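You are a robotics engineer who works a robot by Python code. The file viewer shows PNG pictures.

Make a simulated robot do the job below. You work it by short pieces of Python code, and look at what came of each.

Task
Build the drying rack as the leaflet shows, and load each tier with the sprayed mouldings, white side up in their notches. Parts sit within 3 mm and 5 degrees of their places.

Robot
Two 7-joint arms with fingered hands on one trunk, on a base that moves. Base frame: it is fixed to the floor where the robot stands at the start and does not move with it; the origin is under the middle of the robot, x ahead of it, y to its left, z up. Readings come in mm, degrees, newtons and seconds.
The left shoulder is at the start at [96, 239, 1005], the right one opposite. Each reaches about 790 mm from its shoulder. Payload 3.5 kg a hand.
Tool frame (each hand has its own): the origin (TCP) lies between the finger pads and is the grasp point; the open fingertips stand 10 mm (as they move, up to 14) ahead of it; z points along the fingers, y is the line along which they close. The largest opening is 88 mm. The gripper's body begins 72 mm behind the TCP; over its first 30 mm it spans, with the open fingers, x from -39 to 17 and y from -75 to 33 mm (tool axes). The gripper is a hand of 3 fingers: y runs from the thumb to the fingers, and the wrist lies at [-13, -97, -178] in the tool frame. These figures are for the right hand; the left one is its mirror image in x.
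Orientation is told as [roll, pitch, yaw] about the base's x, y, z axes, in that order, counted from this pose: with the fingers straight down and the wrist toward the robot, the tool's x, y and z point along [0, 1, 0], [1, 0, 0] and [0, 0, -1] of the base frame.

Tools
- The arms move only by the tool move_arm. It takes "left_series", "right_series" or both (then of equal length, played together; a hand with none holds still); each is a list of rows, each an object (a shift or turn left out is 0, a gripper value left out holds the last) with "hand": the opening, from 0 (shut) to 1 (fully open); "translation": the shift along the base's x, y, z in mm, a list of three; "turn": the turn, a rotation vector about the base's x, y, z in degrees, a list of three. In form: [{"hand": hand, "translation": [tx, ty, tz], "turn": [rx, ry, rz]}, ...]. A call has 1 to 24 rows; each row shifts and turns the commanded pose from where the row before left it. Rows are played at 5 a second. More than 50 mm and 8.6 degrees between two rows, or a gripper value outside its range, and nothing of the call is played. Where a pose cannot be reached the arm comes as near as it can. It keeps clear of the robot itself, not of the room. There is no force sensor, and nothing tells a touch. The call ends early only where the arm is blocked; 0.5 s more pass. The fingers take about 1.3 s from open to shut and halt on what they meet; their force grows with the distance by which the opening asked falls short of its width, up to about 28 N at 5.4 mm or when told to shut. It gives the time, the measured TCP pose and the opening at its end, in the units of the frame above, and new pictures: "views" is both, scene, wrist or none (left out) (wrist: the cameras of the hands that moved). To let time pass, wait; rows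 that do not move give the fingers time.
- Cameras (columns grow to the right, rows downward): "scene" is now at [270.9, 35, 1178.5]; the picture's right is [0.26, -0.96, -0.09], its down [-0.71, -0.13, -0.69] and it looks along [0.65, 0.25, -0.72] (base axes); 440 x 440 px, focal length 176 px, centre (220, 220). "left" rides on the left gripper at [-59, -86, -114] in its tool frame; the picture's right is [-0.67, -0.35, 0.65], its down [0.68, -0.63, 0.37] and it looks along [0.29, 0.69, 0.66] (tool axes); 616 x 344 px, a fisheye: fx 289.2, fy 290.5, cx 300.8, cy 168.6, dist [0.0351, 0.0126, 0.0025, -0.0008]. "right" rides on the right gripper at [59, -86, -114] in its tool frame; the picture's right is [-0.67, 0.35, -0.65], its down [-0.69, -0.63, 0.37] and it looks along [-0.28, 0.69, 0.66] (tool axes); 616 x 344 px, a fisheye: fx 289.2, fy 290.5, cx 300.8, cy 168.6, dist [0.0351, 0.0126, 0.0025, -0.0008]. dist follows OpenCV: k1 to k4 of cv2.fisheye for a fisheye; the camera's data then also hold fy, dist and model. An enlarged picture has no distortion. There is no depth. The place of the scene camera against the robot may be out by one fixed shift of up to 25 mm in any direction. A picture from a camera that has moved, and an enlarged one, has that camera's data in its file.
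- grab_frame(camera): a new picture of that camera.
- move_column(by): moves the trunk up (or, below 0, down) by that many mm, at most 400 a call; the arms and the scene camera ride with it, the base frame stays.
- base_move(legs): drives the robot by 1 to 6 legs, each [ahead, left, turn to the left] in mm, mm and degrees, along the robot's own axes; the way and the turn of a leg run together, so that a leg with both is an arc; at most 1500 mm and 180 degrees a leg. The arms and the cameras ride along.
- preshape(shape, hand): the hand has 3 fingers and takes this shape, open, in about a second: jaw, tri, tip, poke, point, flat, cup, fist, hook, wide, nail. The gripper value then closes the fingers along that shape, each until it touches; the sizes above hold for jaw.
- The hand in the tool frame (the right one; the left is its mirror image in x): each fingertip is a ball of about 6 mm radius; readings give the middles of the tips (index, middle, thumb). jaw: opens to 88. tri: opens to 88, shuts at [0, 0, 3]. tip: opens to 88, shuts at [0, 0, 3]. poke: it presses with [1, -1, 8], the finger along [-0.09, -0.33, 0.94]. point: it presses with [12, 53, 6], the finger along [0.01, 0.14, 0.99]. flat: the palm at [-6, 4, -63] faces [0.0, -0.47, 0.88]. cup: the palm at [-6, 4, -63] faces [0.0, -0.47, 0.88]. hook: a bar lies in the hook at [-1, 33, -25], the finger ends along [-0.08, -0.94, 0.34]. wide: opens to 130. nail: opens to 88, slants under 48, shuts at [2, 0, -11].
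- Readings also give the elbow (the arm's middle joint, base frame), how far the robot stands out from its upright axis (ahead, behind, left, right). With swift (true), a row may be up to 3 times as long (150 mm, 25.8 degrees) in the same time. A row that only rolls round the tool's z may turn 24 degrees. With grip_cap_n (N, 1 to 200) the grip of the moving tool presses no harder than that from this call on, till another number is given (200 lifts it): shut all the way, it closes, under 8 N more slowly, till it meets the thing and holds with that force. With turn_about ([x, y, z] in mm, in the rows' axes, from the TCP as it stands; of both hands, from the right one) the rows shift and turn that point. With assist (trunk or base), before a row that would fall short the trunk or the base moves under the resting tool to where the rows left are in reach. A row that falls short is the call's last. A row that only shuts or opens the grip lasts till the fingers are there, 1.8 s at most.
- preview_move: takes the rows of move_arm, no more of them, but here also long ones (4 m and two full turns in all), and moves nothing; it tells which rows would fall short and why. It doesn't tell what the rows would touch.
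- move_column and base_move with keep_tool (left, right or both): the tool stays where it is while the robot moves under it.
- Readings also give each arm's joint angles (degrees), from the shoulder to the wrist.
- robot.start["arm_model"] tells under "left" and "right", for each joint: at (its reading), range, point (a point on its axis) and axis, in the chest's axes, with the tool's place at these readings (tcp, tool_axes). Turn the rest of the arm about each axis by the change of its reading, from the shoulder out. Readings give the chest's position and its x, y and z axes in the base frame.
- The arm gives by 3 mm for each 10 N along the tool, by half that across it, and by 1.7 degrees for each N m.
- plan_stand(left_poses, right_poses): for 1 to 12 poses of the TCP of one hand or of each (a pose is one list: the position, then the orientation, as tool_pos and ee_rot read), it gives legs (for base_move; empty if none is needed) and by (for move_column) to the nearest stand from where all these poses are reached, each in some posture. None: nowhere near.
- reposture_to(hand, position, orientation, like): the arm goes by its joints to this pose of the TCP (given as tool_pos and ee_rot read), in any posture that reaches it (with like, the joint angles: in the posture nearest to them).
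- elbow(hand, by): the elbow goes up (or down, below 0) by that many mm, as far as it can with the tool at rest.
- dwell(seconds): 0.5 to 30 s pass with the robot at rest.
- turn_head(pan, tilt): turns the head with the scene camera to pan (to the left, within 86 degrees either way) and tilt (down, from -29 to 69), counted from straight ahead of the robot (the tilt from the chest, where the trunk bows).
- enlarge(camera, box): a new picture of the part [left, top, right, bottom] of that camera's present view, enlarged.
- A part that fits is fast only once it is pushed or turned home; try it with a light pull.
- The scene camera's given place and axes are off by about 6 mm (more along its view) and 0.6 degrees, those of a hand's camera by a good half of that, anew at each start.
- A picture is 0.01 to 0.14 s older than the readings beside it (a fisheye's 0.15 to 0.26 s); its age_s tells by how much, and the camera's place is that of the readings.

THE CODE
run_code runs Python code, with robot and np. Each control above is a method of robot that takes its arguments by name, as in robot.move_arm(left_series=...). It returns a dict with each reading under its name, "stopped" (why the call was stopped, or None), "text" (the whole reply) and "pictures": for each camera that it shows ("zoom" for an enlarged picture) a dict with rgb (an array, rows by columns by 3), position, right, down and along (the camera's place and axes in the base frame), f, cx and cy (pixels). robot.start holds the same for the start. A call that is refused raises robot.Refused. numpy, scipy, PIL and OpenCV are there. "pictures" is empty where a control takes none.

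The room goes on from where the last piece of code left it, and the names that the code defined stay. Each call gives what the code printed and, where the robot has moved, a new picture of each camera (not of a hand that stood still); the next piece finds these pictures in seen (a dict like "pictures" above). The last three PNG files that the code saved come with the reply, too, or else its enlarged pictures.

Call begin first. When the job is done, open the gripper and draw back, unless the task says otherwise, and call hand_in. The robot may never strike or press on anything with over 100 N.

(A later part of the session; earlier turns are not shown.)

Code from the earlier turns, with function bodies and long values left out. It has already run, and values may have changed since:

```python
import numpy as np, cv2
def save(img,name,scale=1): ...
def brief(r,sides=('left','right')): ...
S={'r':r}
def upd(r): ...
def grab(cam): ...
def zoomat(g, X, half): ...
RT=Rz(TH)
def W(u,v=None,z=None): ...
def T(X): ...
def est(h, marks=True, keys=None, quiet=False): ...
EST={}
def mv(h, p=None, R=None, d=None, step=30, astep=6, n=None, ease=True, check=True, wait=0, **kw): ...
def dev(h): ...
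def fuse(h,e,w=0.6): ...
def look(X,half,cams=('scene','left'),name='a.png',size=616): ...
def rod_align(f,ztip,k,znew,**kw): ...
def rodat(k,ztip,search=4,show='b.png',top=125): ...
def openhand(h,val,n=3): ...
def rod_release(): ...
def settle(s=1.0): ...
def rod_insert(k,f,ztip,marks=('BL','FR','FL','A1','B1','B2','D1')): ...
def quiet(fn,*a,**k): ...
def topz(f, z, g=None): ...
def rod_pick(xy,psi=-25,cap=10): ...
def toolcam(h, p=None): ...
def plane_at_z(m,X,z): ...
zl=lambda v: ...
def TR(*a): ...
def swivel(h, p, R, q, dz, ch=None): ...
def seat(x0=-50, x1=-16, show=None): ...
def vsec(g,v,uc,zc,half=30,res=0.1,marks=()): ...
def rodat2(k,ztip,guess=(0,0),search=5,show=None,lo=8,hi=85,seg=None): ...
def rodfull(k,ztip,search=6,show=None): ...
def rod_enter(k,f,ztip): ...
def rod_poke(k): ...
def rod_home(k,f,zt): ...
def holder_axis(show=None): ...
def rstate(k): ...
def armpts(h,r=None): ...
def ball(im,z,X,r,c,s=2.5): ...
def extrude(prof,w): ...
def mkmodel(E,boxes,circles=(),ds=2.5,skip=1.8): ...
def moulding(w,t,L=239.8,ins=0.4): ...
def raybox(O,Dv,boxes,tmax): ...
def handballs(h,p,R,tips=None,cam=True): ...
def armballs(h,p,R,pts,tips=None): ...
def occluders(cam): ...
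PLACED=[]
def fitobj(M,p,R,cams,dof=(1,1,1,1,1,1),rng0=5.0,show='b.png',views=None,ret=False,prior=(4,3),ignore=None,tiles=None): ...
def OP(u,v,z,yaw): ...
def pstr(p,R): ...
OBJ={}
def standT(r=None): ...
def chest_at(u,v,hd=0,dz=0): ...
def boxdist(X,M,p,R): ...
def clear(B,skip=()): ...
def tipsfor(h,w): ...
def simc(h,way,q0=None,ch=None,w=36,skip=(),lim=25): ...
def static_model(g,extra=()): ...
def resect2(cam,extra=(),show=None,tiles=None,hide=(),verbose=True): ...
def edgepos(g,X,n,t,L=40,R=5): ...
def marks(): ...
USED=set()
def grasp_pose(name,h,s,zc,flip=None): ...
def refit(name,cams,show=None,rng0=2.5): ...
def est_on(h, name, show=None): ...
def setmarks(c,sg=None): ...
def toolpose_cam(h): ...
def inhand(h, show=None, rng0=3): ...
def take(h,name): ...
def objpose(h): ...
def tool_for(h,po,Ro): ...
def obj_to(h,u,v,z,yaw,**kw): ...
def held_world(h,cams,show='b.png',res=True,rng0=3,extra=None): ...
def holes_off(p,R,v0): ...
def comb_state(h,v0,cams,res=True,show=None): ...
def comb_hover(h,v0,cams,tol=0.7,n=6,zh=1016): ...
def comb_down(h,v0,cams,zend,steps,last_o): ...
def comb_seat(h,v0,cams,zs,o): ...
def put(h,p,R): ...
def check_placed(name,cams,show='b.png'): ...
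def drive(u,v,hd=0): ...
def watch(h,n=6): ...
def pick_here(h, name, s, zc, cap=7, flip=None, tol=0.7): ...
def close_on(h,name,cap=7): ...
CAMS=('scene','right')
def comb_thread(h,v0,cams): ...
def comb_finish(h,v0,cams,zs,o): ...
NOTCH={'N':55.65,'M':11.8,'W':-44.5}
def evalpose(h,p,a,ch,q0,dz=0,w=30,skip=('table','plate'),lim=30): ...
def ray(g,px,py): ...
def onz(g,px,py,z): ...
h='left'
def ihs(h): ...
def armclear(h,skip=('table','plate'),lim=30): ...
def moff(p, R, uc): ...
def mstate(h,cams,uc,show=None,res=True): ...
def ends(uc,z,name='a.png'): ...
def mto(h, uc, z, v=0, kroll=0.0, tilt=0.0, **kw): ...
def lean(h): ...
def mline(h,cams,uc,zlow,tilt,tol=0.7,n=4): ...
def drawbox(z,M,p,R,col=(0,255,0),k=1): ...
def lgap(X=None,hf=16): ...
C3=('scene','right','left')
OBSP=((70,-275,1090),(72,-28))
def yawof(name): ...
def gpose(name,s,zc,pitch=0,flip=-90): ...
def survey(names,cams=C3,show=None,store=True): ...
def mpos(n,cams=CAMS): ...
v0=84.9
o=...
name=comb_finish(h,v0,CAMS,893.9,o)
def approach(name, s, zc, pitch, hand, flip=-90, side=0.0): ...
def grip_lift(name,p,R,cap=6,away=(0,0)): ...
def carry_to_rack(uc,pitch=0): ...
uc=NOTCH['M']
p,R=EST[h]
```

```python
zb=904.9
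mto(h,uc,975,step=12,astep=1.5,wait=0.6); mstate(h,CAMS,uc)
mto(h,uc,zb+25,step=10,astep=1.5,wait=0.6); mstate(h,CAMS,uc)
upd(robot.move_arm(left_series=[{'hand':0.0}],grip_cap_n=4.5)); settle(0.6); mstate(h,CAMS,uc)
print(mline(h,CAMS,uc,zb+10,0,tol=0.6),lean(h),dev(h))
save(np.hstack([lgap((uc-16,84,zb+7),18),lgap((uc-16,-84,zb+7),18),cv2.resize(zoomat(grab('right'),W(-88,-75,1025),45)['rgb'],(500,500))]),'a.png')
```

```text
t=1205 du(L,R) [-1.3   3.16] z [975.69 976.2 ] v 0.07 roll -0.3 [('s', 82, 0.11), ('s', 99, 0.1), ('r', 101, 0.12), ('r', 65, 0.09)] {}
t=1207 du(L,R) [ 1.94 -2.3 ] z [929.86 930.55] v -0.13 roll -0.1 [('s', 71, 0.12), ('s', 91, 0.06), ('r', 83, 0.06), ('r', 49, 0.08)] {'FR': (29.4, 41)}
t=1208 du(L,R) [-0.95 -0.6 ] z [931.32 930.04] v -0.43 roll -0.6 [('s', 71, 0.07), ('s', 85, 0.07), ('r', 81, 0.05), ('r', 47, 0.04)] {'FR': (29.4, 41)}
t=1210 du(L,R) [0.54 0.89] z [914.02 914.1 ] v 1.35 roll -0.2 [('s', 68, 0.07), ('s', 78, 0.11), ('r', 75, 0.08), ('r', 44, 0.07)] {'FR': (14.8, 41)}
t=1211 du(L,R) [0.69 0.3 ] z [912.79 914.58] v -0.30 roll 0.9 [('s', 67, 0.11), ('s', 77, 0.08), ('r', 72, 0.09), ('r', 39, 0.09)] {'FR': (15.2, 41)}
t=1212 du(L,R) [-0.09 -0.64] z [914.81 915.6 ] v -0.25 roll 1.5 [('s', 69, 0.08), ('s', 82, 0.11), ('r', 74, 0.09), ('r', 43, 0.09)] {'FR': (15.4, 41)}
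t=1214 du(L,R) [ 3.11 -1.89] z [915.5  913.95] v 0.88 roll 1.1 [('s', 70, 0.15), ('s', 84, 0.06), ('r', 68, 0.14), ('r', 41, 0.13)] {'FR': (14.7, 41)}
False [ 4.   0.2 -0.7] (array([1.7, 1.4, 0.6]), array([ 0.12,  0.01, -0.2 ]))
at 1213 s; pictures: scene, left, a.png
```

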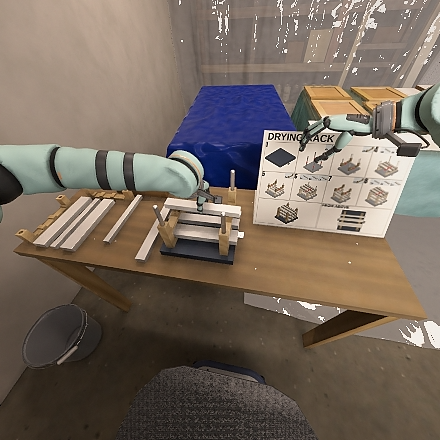

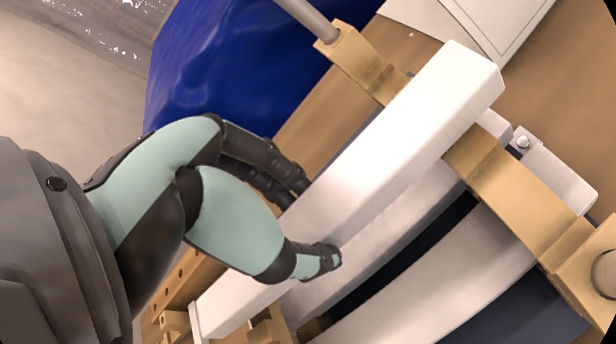

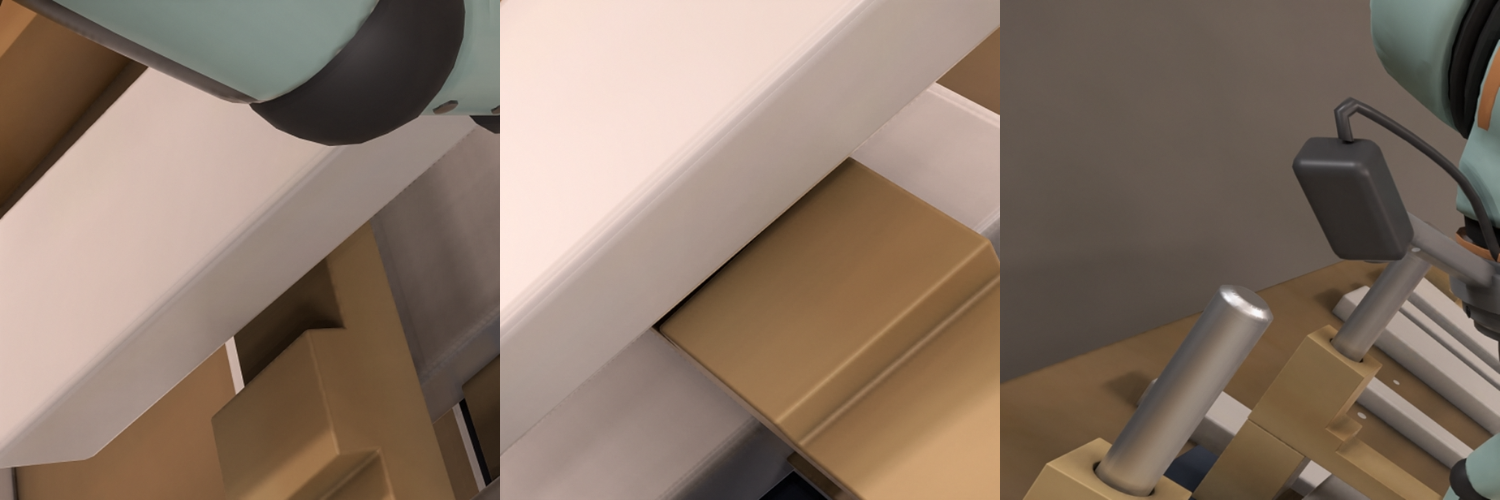

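```python
def minsert(h,cams,uc,zb,zin=3.0,tol=0.75,tries=8):
    # line up 2.5 mm over the teeth, go down at once when both ends are within tol; True when both ends are in the notches
    for i in range(tries):
        mto(h,uc,zb+9.5,step=4,astep=1.2,ease=False,wait=0.5); du,z,v=mstate(h,cams,uc)
        if abs(du).max()<tol and abs(v)<1.2 and z.min()>zb+6.5 and z.max()<zb+12.5:
            mv(h,d=[-0.7*du.mean(),-0.7*v,zb+zin-z.mean()],n=2,ease=False,wait=0.5); du,z,v=mstate(h,cams,uc)
            if z.max()<zb+5.8: return True
            print('not in'); mv(h,d=[0,0,6],n=2,ease=False,wait=0.5); mstate(h,cams,uc)
    return False
ok=minsert(h,CAMS,uc,zb); print(ok,lean(h),dev(h))
save(np.hstack([lgap((uc-16,84,zb+7),18),lgap((uc-16,-84,zb+7),18)]),'a.png')
```

```text
t=1215 du(L,R) [-2.13 -0.03] z [913.75 915.15] v -1.09 roll 1.1 [('s', 69, 0.07), ('s', 81, 0.11), ('r', 68, 0.05), ('r', 34, 0.05)] {'FR': (14.8, 41)}
t=1216 du(L,R) [0.16 0.76] z [915.12 914.15] v 0.81 roll 0.7 [('s', 68, 0.07), ('s', 81, 0.08), ('r', 72, 0.08), ('r', 39, 0.07)] {'FR': (14.3, 41)}
t=1217 du(L,R) [ 0.15 -0.58] z [912.4  917.98] v 1.02 roll 0.8 [('s', 68, 0.11), ('s', 81, 0.1), ('r', 53, 0.04), ('r', 40, 0.08)] {'FR': (14.4, 41)}
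t=1218 du(L,R) [-2.86  1.15] z [915.21 912.71] v -1.33 roll 1.6 [('s', 62, 0.08), ('s', 81, 0.07), ('r', 100, 0.05), ('r', 47, 0.07)] {'FR': (10.7, 41)}
t=1219 du(L,R) [0.42 0.38] z [915.61 914.55] v -0.09 roll 0.8 [('s', 60, 0.08), ('s', 79, 0.07), ('r', 69, 0.03), ('r', 35, 0.03)] {'FR': (12.6, 41)}
t=1220 du(L,R) [0.61 0.54] z [908.67 907.69] v -0.17 roll 1.0 [('s', 53, 0.11), ('s', 74, 0.09), ('r', 72, 0.04), ('r', 36, 0.05)] {'FR': (5.6, 41)}
True [ 4.7  0.2 -1. ] (array([ 1.2, -0.4,  1.3]), array([ 0.35, -0.17, -0.07]))
at 1220 s; pictures: scene, left, a.png
```

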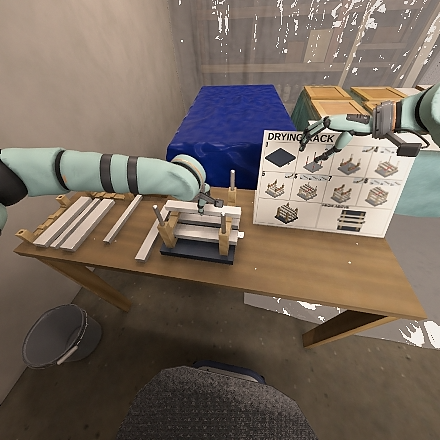

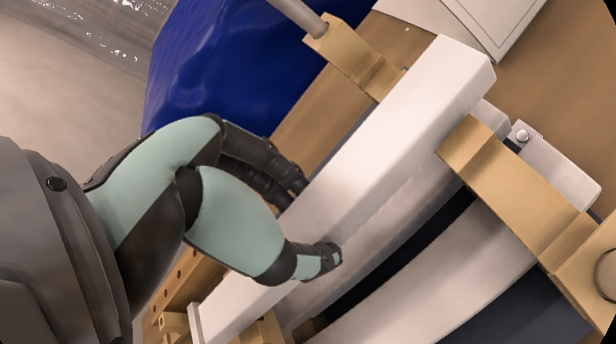

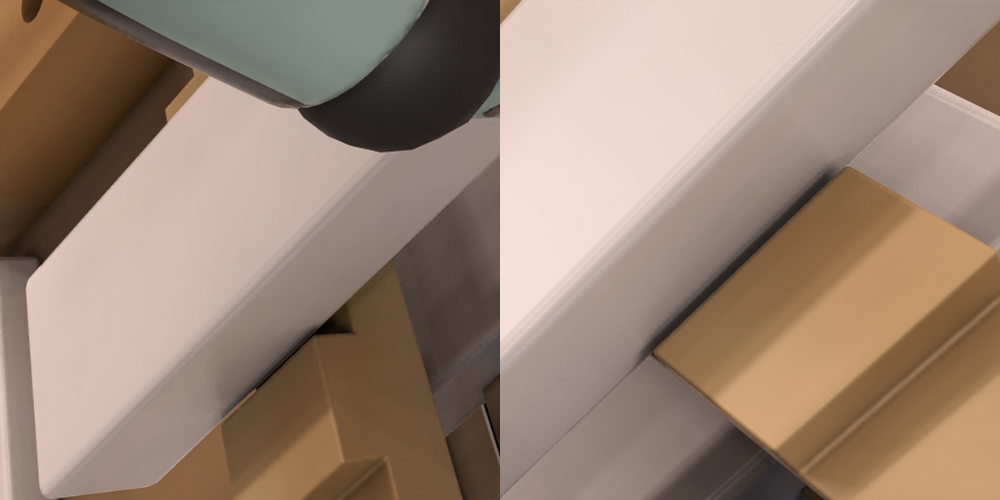

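```python
def mrelease(uc,zb,hand,d=(0,0,0),shift=0.0):
    if np.linalg.norm(d)>0: mv(h,d=list(d),n=2,ease=False,wait=0.5)
    upd(robot.move_arm(**{h+'_series':[{'hand':hand}]})); settle(0.7); print(S['r'][h+'_fingertips'],dev(h))
    name=put(h,*OP(uc,0,zb,90))
    mv(h,d=[shift,0,14],step=3,ease=False,wait=0.5)
    mv(h,d=[0,0,25],step=8); mv(h,(uc,0,1075),(0,),step=25); mv(h,(0,0,1085),(0,),step=25,wait=0.6); EST[h]=est(h,marks=False,quiet=True)
    return name
name=mrelease(uc,zb,0.42,d=(-0.4,0,-2.2))
survey(('C','D',name),show=name,store=False)
```

```text
[[-4.9, 25.1, 3.2], [8.7, 24.7, 4.3], [0.4, -24.5, 2.9]] (array([ 0.2, -1.1,  0.6]), array([ 0.35, -0.17, -0.07]))
C p=[ -0.1  -85.   893.99] roll 0.12 pitch -0.03 yaw -0.06 [('s', 128, 0.13), ('s', 139, 0.18), ('r', 171, 0.09), ('r', 169, 0.16), ('l', 95, 0.09), ('l', 101, 0.17)]
D p=[  0.11  85.55 893.89] roll 0.26 pitch -0.05 yaw 0.10 [('s', 274, 0.17), ('s', 285, 0.16), ('r', 141, 0.11), ('r', 185, 0.15), ('l', 59, 0.16)]
M4 p=[ 11.89  -0.28 905.09] roll 0.64 pitch -0.12 yaw 89.57 [('s', 97, 0.11), ('s', 115, 0.08), ('r', 81, 0.1), ('r', 55, 0.05), ('l', 86, 0.09), ('l', 94, 0.05)]
at 1230 s; pictures: scene, left, b.png
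```

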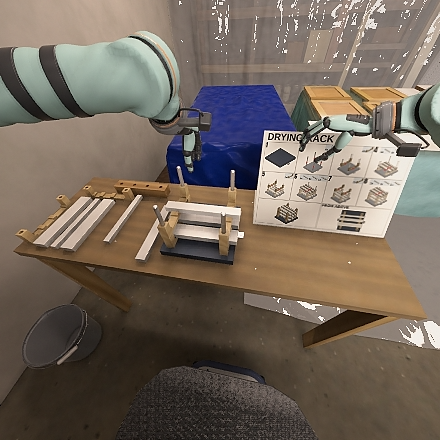

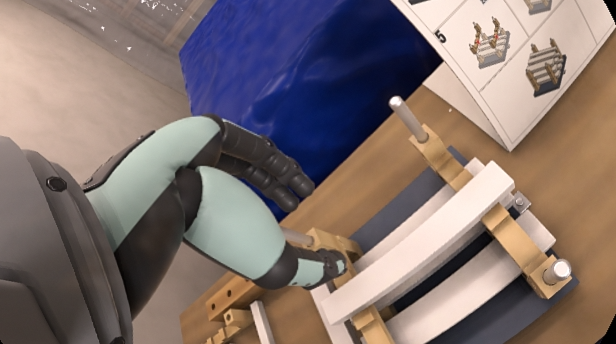

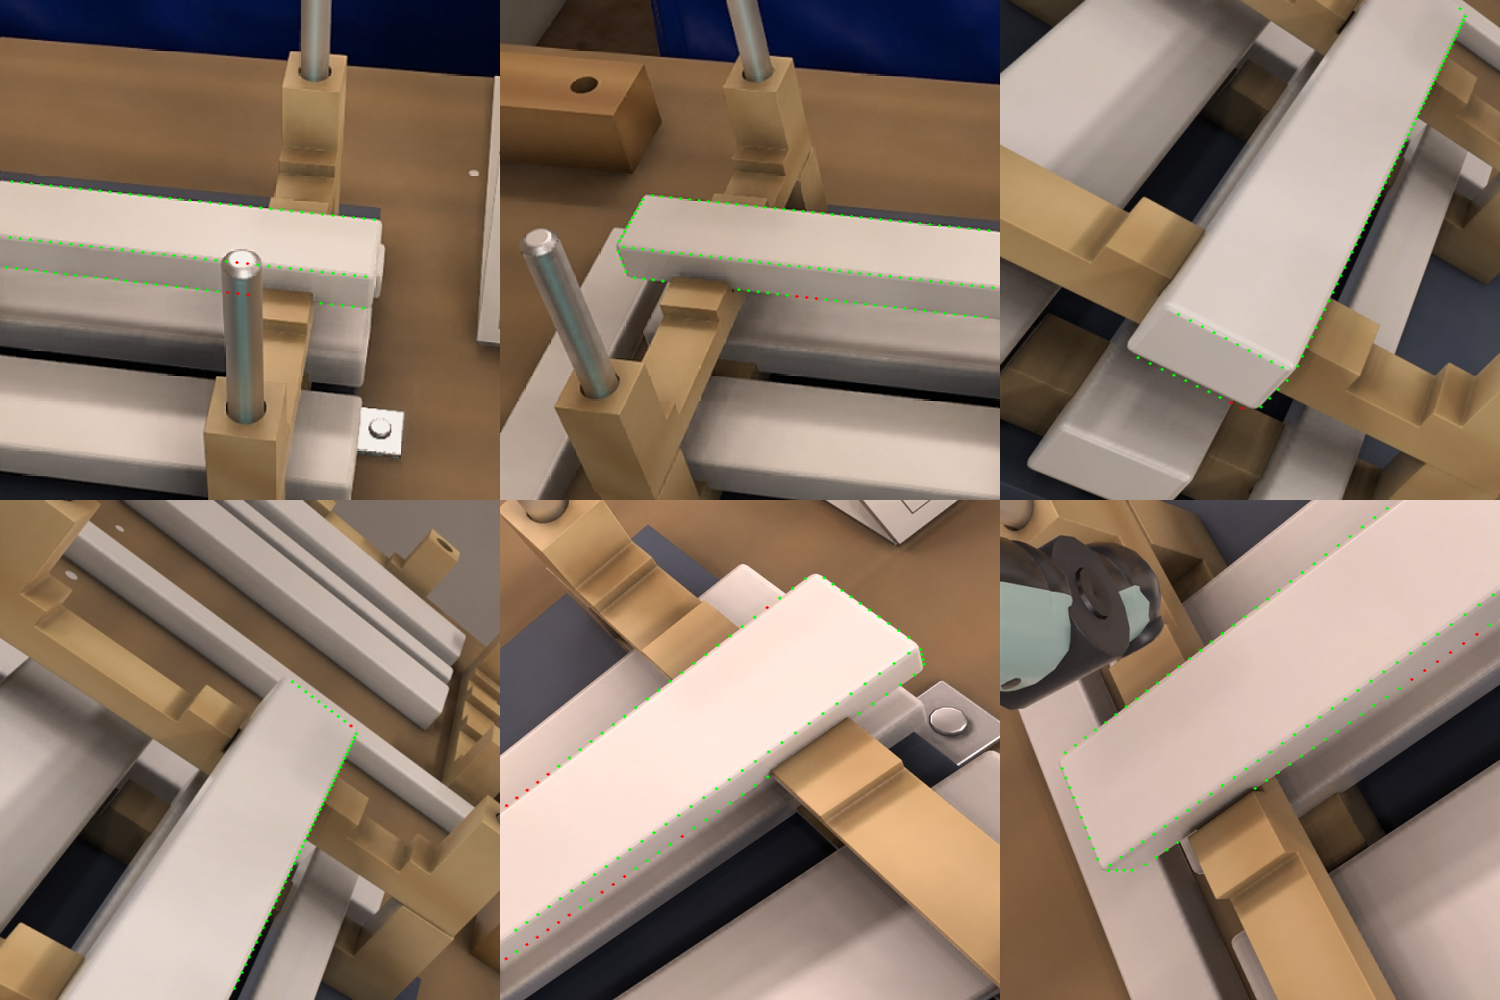

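```python
OBJ['M4']=(OBJ['M4'][0],)+OP(11.9,-0.3,905.0,89.6)
def to_left(st=(-560,200)):
    drive(*st); upd(robot.turn_head(pan=0,tilt=45)); mv(h,(-10,330,1075),(-45,),step=25)
to_left()
p,R=approach('M5',-1.5,13.3,2,0.34)
```

```text
stand [-563.4  197.6    0.7]
[ 15. 315. 963.]  [ 81.  46. -58.  69. 135. -89. -29.] err 0.0 m 28 elb [-214.  558. 1120.] {}
[ 15. 315. 833.]  [ 70.  38. -58.  62. 125. -79. -42.] err 0.0 m 38 elb [-223.  541. 1051.] {'M5': (3.5, 11), 'table': (2.6, 0)}
seen at p=[ 15.57 314.17 819.9 ] roll 0.00 pitch 0.00 yaw -0.32 dz -0.37 [('l', 102, 0.07), ('l', 105, 0.05)]
seen at p=[ 16.24 313.39 819.9 ] roll 0.00 pitch 0.00 yaw -0.30 dz -0.13 [('l', 100, 0.07), ('l', 68, 0.07)]
[ 14.736 313.397 833.2  ] [[-5.6, 21.3, 4.0], [9.4, 21.8, 3.5], [0.3, -21.9, 2.7]]
at 1244 s; pictures: scene, right, left, a.png
```

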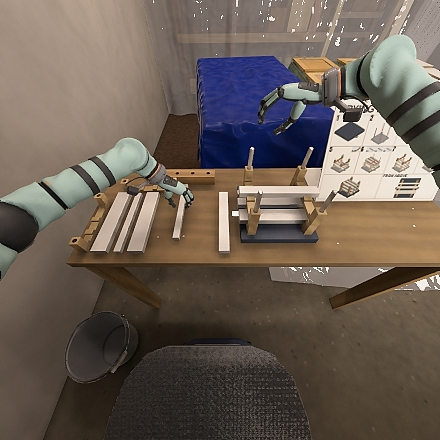

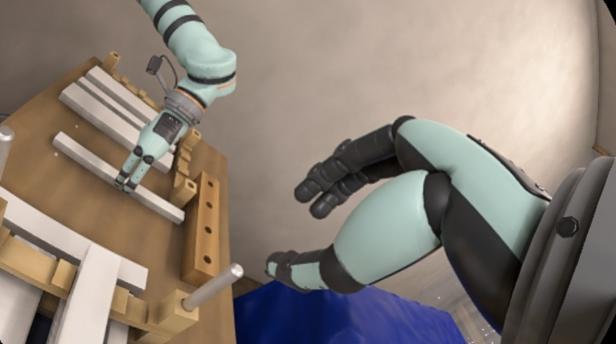

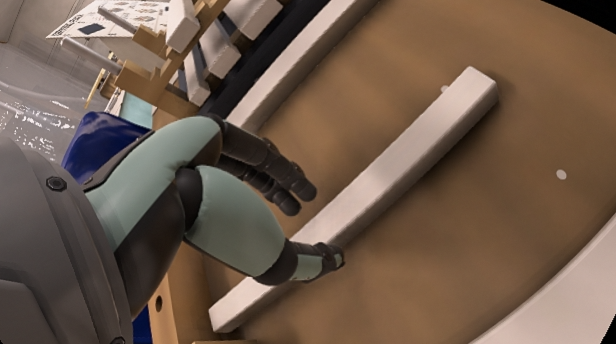

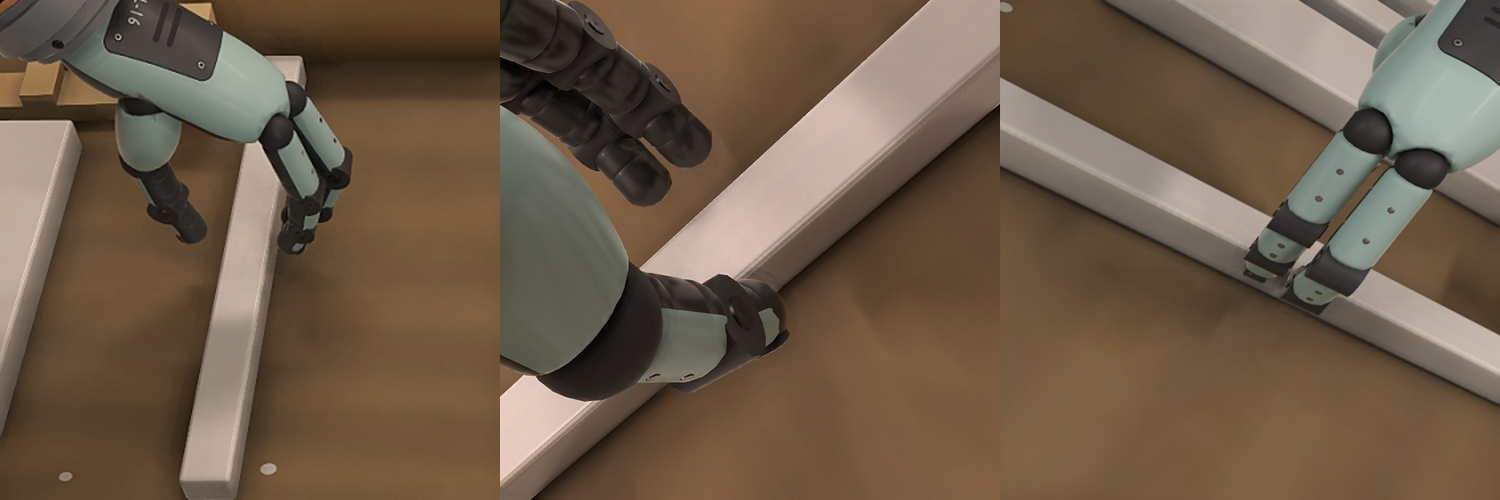

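```python
grip_lift('M5',p,R,6,(-5,0))
uc=NOTCH['N']+0.2; carry_to_rack(uc,2)
mstate(h,CAMS,uc,show='b.png',res='v')
p,R=EST[h]; simc(h,[(T(p)-[0,0,70],(R,)),(T(p)-[0,0,140],(R,))],w=18,skip=('table','plate'),lim=40)
```

```text
(array([ 1.8, -0.5, -0.2]), array([ 0.1 , -0.  , -0.19]))
closed 13.7 [[-4.5, 13.5, 3.7], [9.9, 14.1, 2.2], [-0.4, -15.2, 2.9]]
((array([-2.37,  0.44,  1.31]), array([ 0.71,  0.76, -0.8 ])), [('l', 90, 0.04), ('l', 52, 0.12)])
t=1250.2 p [-0.51  0.62 14.65] rpy(world) [ 1.62 -1.59  0.34] [('l', 91, 0.05), ('l', 54, 0.1)] tips [[-4.5, 13.5, 3.7], [8.9, 14.4, 3.8], [-0.4, -15.2, 2.9]]
t=1253.1 p [-0.22  0.43 14.5 ] rpy(world) [ 1.95 -1.45  0.21] [('l', 90, 0.03), ('l', 50, 0.1)] tips [[-4.5, 13.5, 3.7], [8.9, 14.4, 3.8], [-0.4, -15.2, 2.9]]
t=1261.9 p [-0.55  0.47 15.12] rpy(world) [ 0.43 -1.52 90.09] [('l', 91, 0.05), ('l', 50, 0.08)] tips [[-4.5, 13.5, 3.7], [9.2, 14.0, 3.1], [-0.4, -15.2, 2.9]]
stand [-555.6 -126.1    0. ]
t=1266.3 p [-0.96  0.69 15.44] rpy(world) [ 0.47 -1.91 89.81] [('l', 92, 0.05), ('l', 45, 0.07)] tips [[-4.5, 13.5, 3.7], [9.2, 14.0, 3.1], [-0.4, -15.2, 2.9]]
t=1268.6 p [ 0.54  0.02 14.33] rpy(world) [ 0.36  1.14 89.28] [('l', 92, 0.05), ('l', 48, 0.09)] tips [[-4.5, 13.5, 3.7], [9.2, 14.0, 3.1], [-0.4, -15.2, 2.9]] [-1.8  2.2 -0.3]
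t=1268.6 stopped=None base=[143.1, -48.2, 8.0] chest=[163.2, -48.0, 1141.8]
 left pos=[728.7, 165.5, 1059.8] rot=[-1.6, 2.3, 7.3] w=11.6 q=[103.4, 56.3, -77.8, 90.6, 99.3, -84.5, 85.6] elbow=[421.5, 365.8, 1230.7]
resect2 scene [-0.09  0.08  0.26 -0.    0.01  0.01] [('s', 286, 0.16), ('s', 187, 0.16), ('s', 402, 0.16), ('s', 261, 0.12), ('s', 354, 0.13)]
resect2 right [-1.36  0.43  0.81 -0.1   0.02 -0.05] [('r', 304, 0.11), ('r', 521, 0.15), ('r', 315, 0.1), ('r', 470, 0.14), ('r', 361, 0.12)]
t=1269 du(L,R) [-0.92 -2.57] z [1045.38 1047.23] v 2.76 roll 0.8 [('s', 84, 0.1), ('s', 91, 0.07), ('r', 121, 0.09), ('r', 107, 0.1)] {}
[ 56.   1. 990.]  [ 96.  54. -80.  92.  89. -78.  88.] err 0.0 m 52 elb [-212.  245. 1195.] {}
[ 56.   1. 920.]  [ 89.  51. -82.  91.  79. -72.  90.] err 0.0 m 53 elb [-208.  242. 1157.] {'M4': (2.3, 23), 'M8': (39.4, 11), 'M9': (39.7, 22)}
at 1269 s; pictures: scene, right, left, b.png
```

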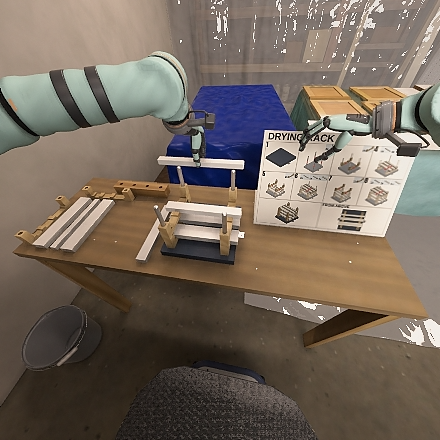

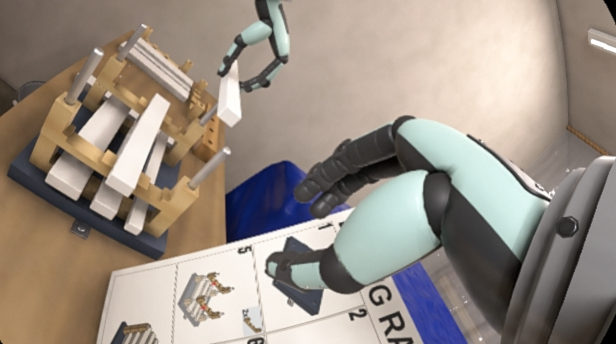

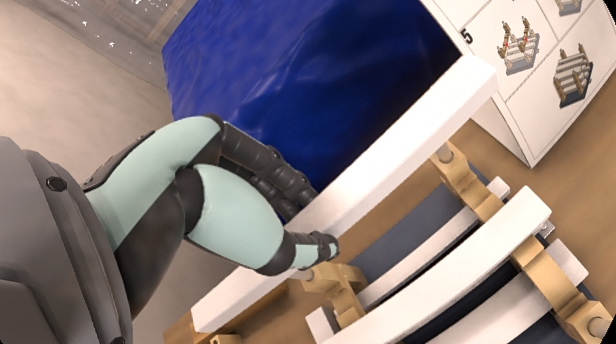

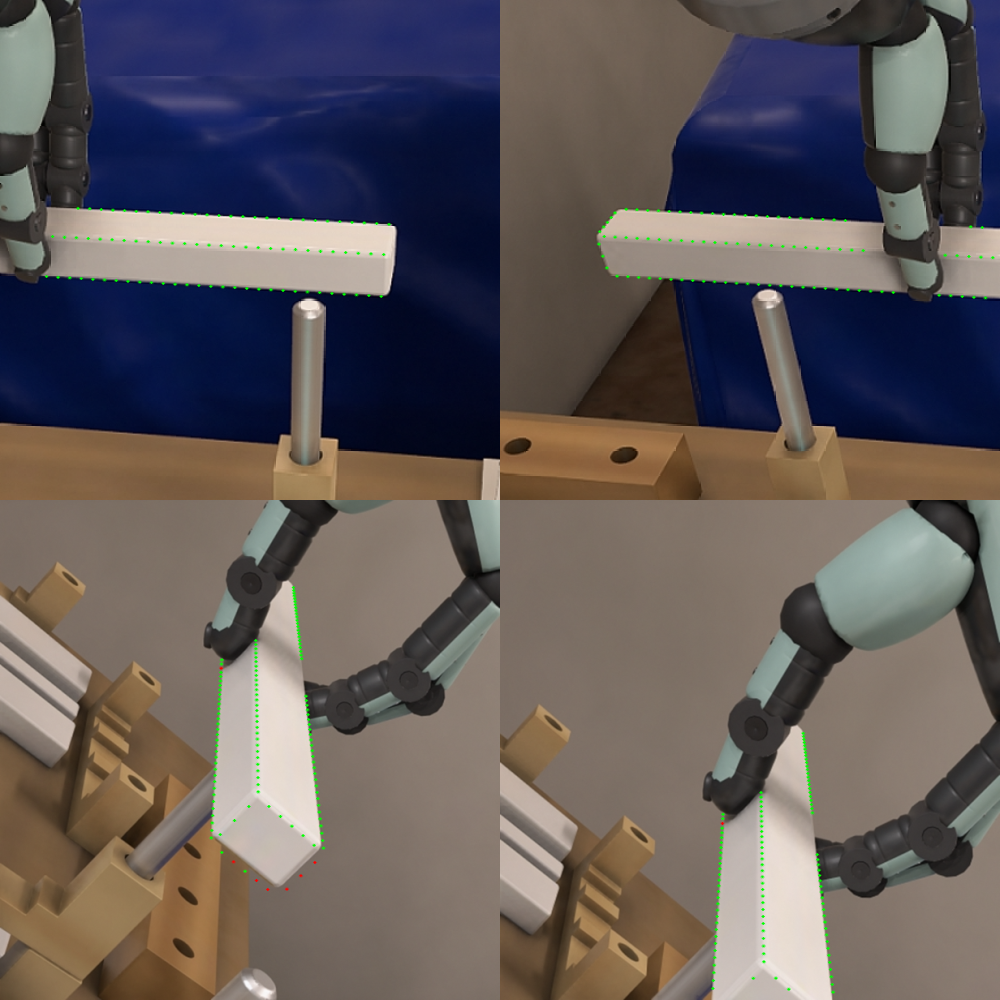

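```python
mto(h,uc,975,step=12,astep=1.5,wait=0.6); mstate(h,CAMS,uc)
mto(h,uc,zb+25,step=10,astep=1.5,wait=0.6); mstate(h,CAMS,uc)
upd(robot.move_arm(left_series=[{'hand':0.0}],grip_cap_n=4)); settle(0.6); mstate(h,CAMS,uc)
ok=minsert(h,CAMS,uc,zb); print(ok,lean(h),dev(h))
save(np.hstack([lgap((uc-10,84,zb+7),18),lgap((uc-10,-84,zb+7),18),cv2.resize(zoomat(grab('right'),W(uc-15,-30,zb+12),55)['rgb'],(500,500))]),'a.png')
```

```text
t=1271 du(L,R) [-0.66  2.11] z [977.3  975.96] v -2.21 roll -2.5 [('s', 88, 0.33), ('s', 94, 0.24), ('r', 122, 0.05), ('r', 79, 0.07)] {}
t=1273 du(L,R) [ 3.37 -1.96] z [928.5  929.43] v 1.37 roll 2.4 [('s', 90, 0.16), ('s', 103, 0.27), ('r', 123, 0.05), ('r', 80, 0.05)] {'M4': (15.3, 22)}
t=1274 du(L,R) [ 2.75 -1.07] z [926.77 930.97] v 0.93 roll 2.1 [('s', 88, 0.16), ('s', 100, 0.24), ('r', 120, 0.07), ('r', 81, 0.05)] {'M4': (15.0, 22)}
t=1276 du(L,R) [-0.57 -2.21] z [914.15 915.84] v 0.40 roll 2.2 [('s', 86, 0.23), ('s', 98, 0.19), ('r', 110, 0.05), ('r', 74, 0.05)] {'M4': (6.0, 22)}
t=1277 du(L,R) [-1.12 -0.07] z [914.02 913.24] v 0.59 roll 2.1 [('s', 92, 0.25), ('s', 103, 0.25), ('r', 113, 0.06), ('r', 69, 0.05)] {'M4': (7.1, 23)}
t=1278 du(L,R) [-0.13 -0.23] z [914.76 914.48] v 0.01 roll 2.1 [('s', 89, 0.17), ('s', 100, 0.22), ('r', 110, 0.05), ('r', 69, 0.04)] {'M4': (8.0, 22)}
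t=1279 du(L,R) [0.9 0.4] z [907.54 908.06] v -0.07 roll 2.2 [('s', 86, 0.2), ('s', 96, 0.17), ('r', 113, 0.06), ('r', 69, 0.05)] {'M4': (5.0, 23)}
True [0.1 2.1 0.8] (array([-1. ,  0. ,  0.3]), array([-0.26,  0.25, -0.13]))
at 1279 s; pictures: scene, left, a.png
```

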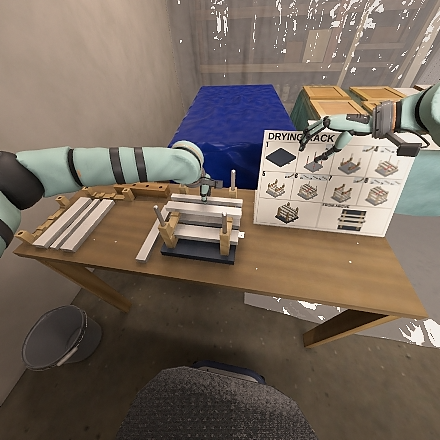

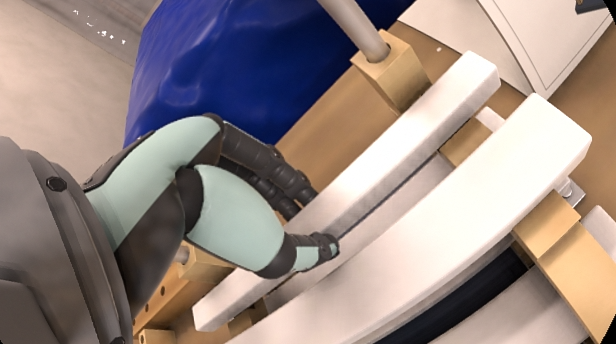

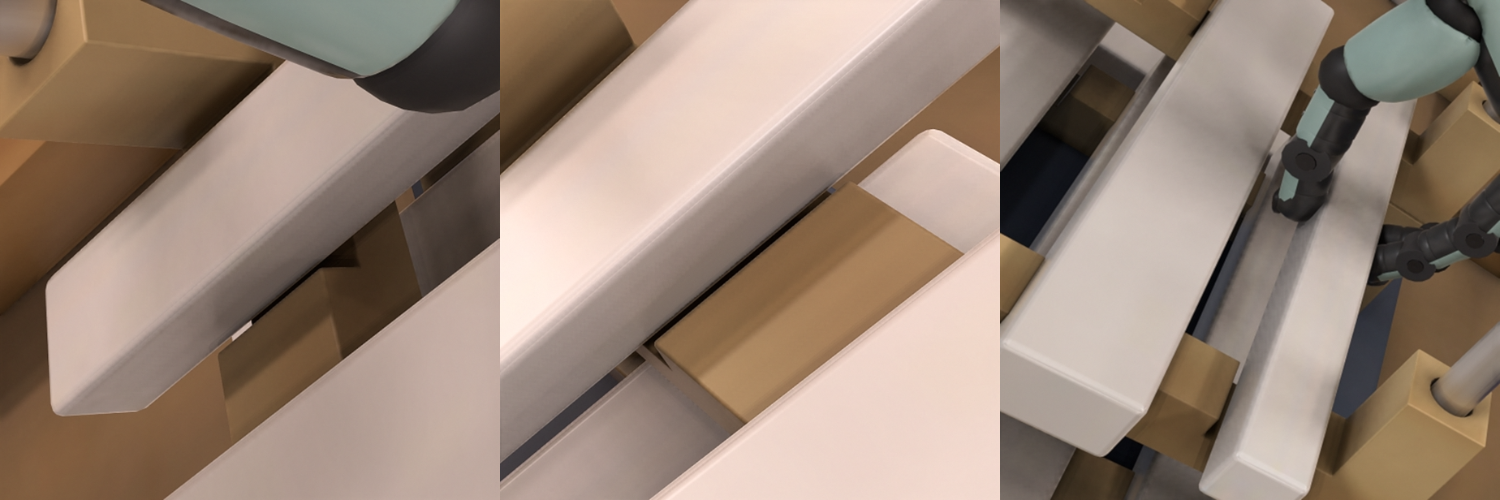

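```python
mv(h,d=[-0.6,0,-2.8],n=2,ease=False,wait=0.5); du,z,v=mstate(h,CAMS,uc); print(dev(h))
name=mrelease(uc,zb,0.275,d=(0,-v if abs(v)>0.6 else 0,0))
survey(('M4',name),show=name,store=False)
```

```text
t=1280 du(L,R) [ 0.64 -0.03] z [904.21 904.9 ] v 0.18 roll 2.0 [('s', 85, 0.2), ('s', 94, 0.18), ('r', 113, 0.1), ('r', 70, 0.05)] {'M4': (3.3, 24)}
(array([-1. ,  1.5, -0.1]), array([-0.16,  0.25, -0.13]))
[[-4.7, 17.1, 4.2], [9.1, 17.8, 3.0], [0.0, -19.6, 3.4]] (array([-1. ,  1.5,  0.1]), array([-0.16,  0.25, -0.13]))
M4 p=[ 11.84  -2.11 905.02] roll 0.84 pitch 0.37 yaw 89.40 [('s', 97, 0.08), ('s', 106, 0.11), ('r', 79, 0.14), ('r', 46, 0.05), ('l', 95, 0.09), ('l', 96, 0.07)]
M5 p=[ 56.31  -0.03 904.03] roll 0.20 pitch -0.15 yaw 90.01 [('s', 106, 0.11), ('s', 114, 0.09), ('r', 146, 0.12), ('r', 136, 0.04), ('l', 88, 0.21), ('l', 71, 0.05)]
at 1289 s; pictures: scene, left, b.png
```

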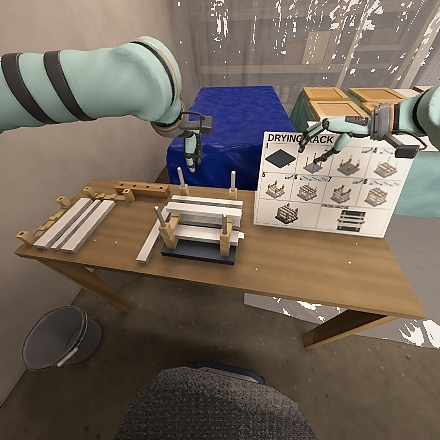

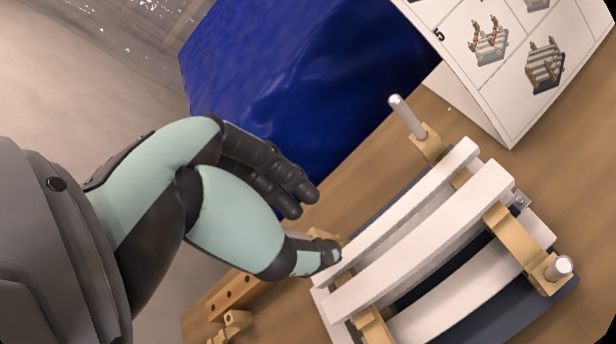

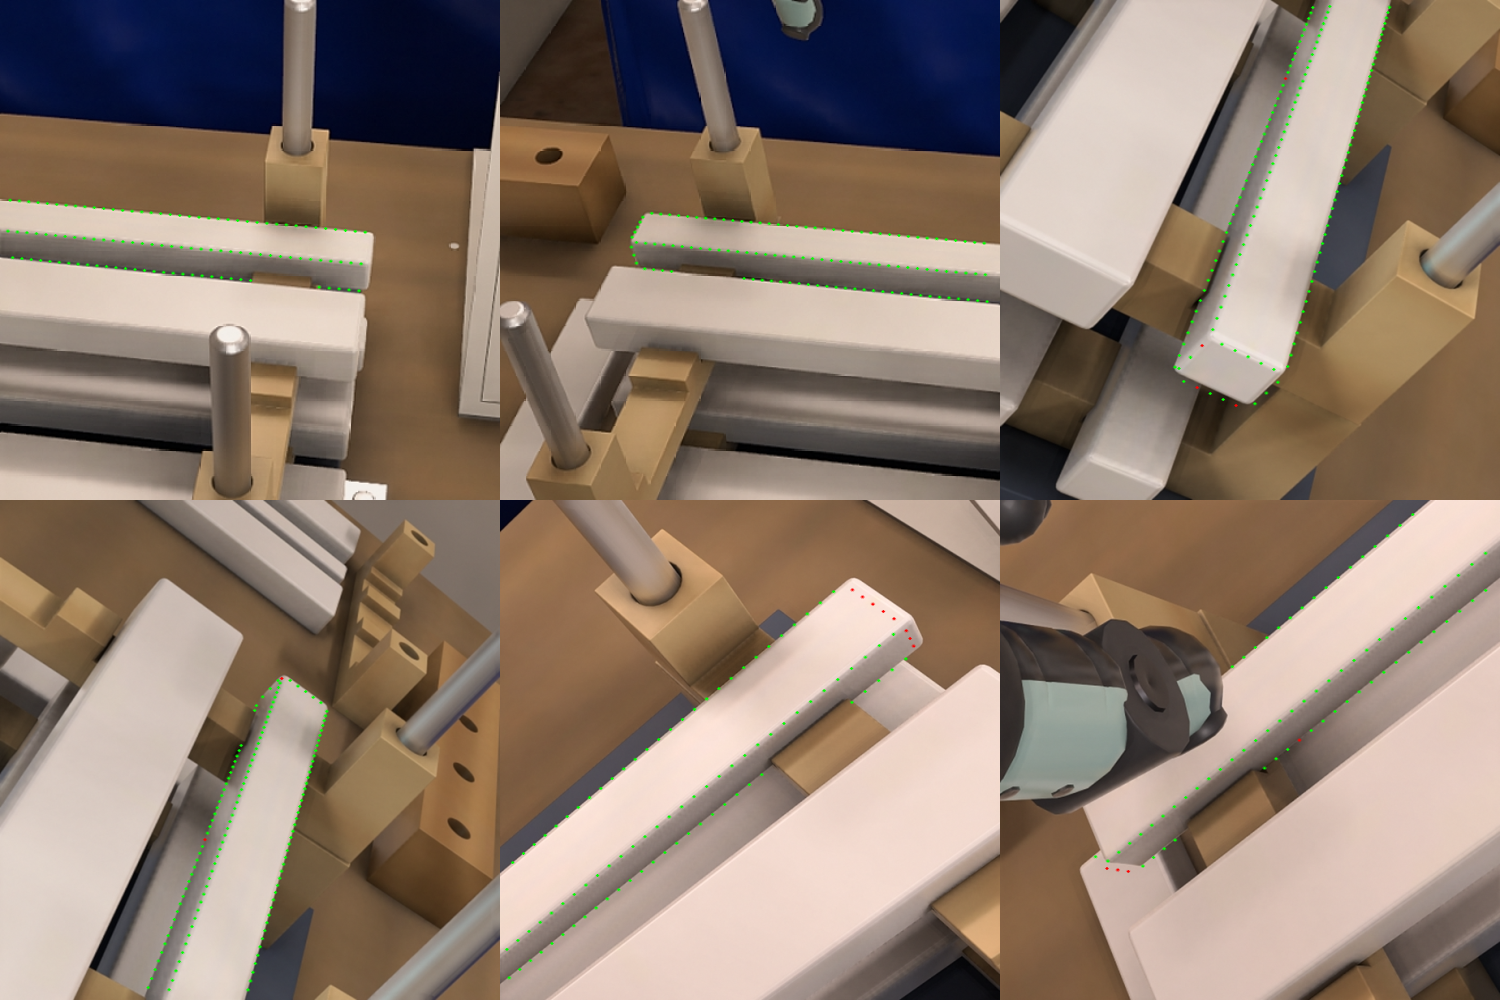

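```python
def rails(): return [OBJ[k] for k in 'ABCDEF' if k in USED and k in OBJ]
def vcheck(names,cams=C3):
    PLACED[:]=list(OBJ.values())
    for c in cams: resect2(c,extra=rails(),verbose=True)
    for n in names:
        M,p,R=OBJ[n]; PLACED[:]=[o for k,o in OBJ.items() if k!=n]; out=[]
        for c in cams:
            try:
                p2,R2=fitobj(M,p,R,(c,),dof=(1,1,0,0,0,1),rng0=3.5,show=None,prior=(8,3)); out.append((c,T(p2)[:2].round(2).tolist(),[i[2] for i in S['fit'][0]]))
            except Exception as ex: out.append((c,'x'))
        print(n,out)
vcheck(('M4','M5','M9','M6','M8'))
ims=[]
for X in ((30,-110,905),(30,110,905)):
    z=zoomat(grab('scene'),W(X),50); k=700/z['rgb'].shape[0]
    for n,u_,z_ in (('M4',11.8,904.9),('M5',55.9,904.9),('M9',11.8,854.9)): im=drawbox(z,OBJ[n][0],*OP(u_,0,z_,90),k=k)
    ims.append(im[:700,:700])
save(np.hstack(ims),'a.png')
```

```text
resect2 scene [ 0.16  0.11  0.29 -0.01 -0.    0.02] [('s', 219, 0.16), ('s', 142, 0.17), ('s', 337, 0.16), ('s', 189, 0.13), ('s', 359, 0.12)]
resect2 right [-1.13  0.63  0.7  -0.09  0.01 -0.04] [('r', 252, 0.08), ('r', 418, 0.15), ('r', 313, 0.1), ('r', 469, 0.14), ('r', 364, 0.11)]
resect2 left [ 0.03  2.32  0.74  0.08 -0.09 -0.05] [('l', 103, 0.1), ('l', 157, 0.12), ('l', 504, 0.19), ('l', 205, 0.09)]
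M4 [('scene', [12.1, 0.28], [0.07, 0.07]), ('right', [12.01, 0.87], [0.08, 0.09]), ('left', [12.05, -0.36], [0.14, 0.07])]
M5 [('scene', [55.49, -0.49], [0.12, 0.09]), ('right', [55.96, 0.23], [0.09, 0.05]), ('left', [56.16, -0.62], [0.06, 0.12])]
M9 [('scene', [11.17, 1.71], [0.11, 0.17]), ('right', [12.26, 1.71], [0.03]), ('left', [11.35, 1.85], [0.16, 0.23])]
M6 [('scene', [-44.53, 0.19], [0.12, 0.11]), ('right', [-45.07, 0.54], [0.08, 0.06]), ('left', [-44.31, -0.12], [0.01, 0.02])]
M8 [('scene', [55.9, -0.5], []), ('right', [55.91, -0.07], [0.14, 0.2]), ('left', [55.9, -0.94], [0.0])]
at 1289 s; pictures: a.png
```

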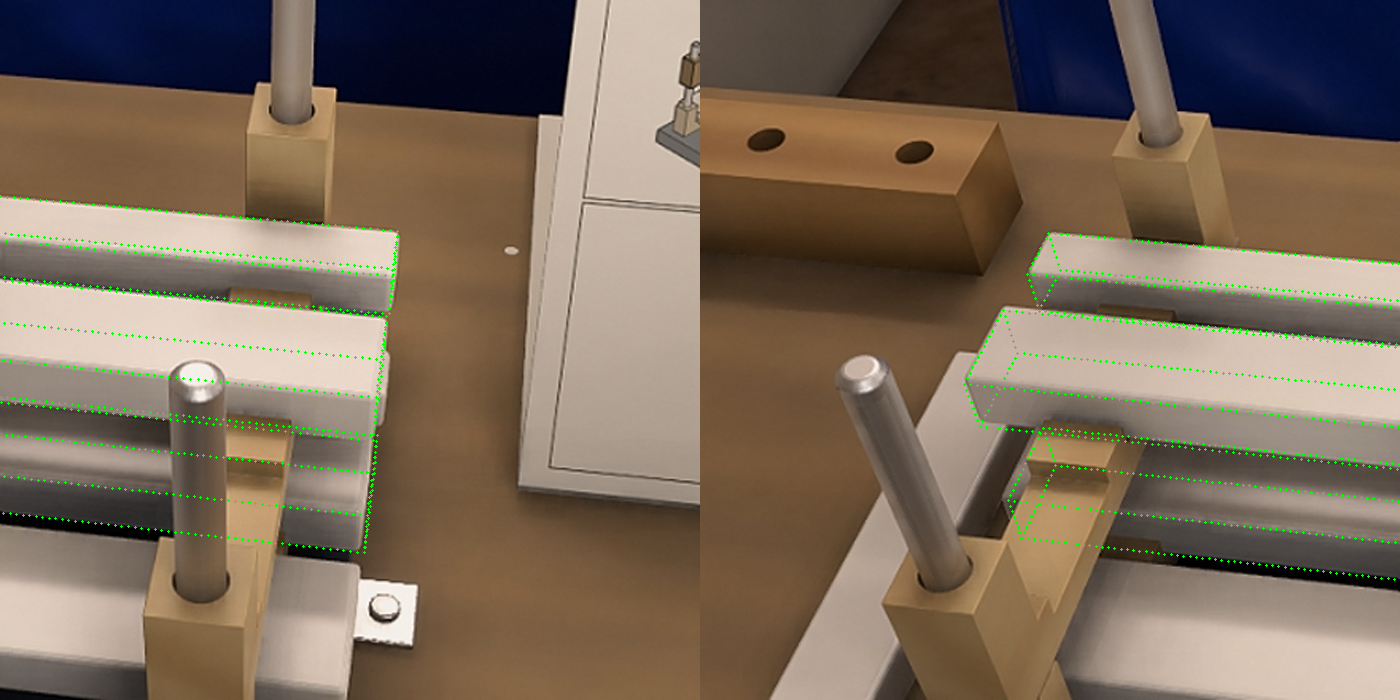

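```python
OBJ['M4']=(OBJ['M4'][0],)+OP(12.0,0.2,905.0,89.6); OBJ['M5']=(OBJ['M5'][0],)+OP(55.9,-0.3,904.8,90); OBJ['M9']=(OBJ['M9'][0],)+OP(11.6,1.7,855.1,90)
def survey(names,cams=C3,show=None,store=False):
    PLACED[:]=list(OBJ.values())
    for c in cams: resect2(c,extra=rails(),verbose=False)
    for n in names:
        M,p,R=OBJ[n]; PLACED[:]=[o for k,o in OBJ.items() if k!=n]
        p2,R2=fitobj(M,p,R,cams,rng0=3,show='b.png' if n==show else None); print(n,pstr(p2,R2),[(i[0],i[1],i[2]) for i in S['fit'][0]])
        if store: OBJ[n]=(M,p2,R2)
to_left()
p,R=approach('M3',-2,15.5,-3,0.58,side=0.5)
```

```text
stand [-558.3  190.8   -0.4]
[-32. 428. 965.]  [ 68.  67. -51.  84. 146. -88. -38.] err 0.0 m 18 elb [-281.  652. 1124.] {}
[-32. 428. 835.]  [ 56.  59. -52.  77. 136. -79. -52.] err 0.0 m 28 elb [-283.  636. 1057.] {'M2': (3.5, 23), 'M3': (1.5, 22), 'table': (3.9, 22)}
seen at p=[-30.51 426.72 819.9 ] roll 0.00 pitch 0.00 yaw -0.00 dz -0.16 [('l', 115, 0.16), ('l', 97, 0.12)]
seen at p=[-30.6  426.81 819.9 ] roll 0.00 pitch 0.00 yaw -0.04 dz 0.00 [('l', 109, 0.09), ('l', 73, 0.04)]
[-32.598 426.307 835.4  ] [[-5.4, 31.1, 3.9], [8.8, 30.5, 3.2], [-0.3, -32.2, 3.4]]
at 1303 s; pictures: scene, right, left, a.png
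```

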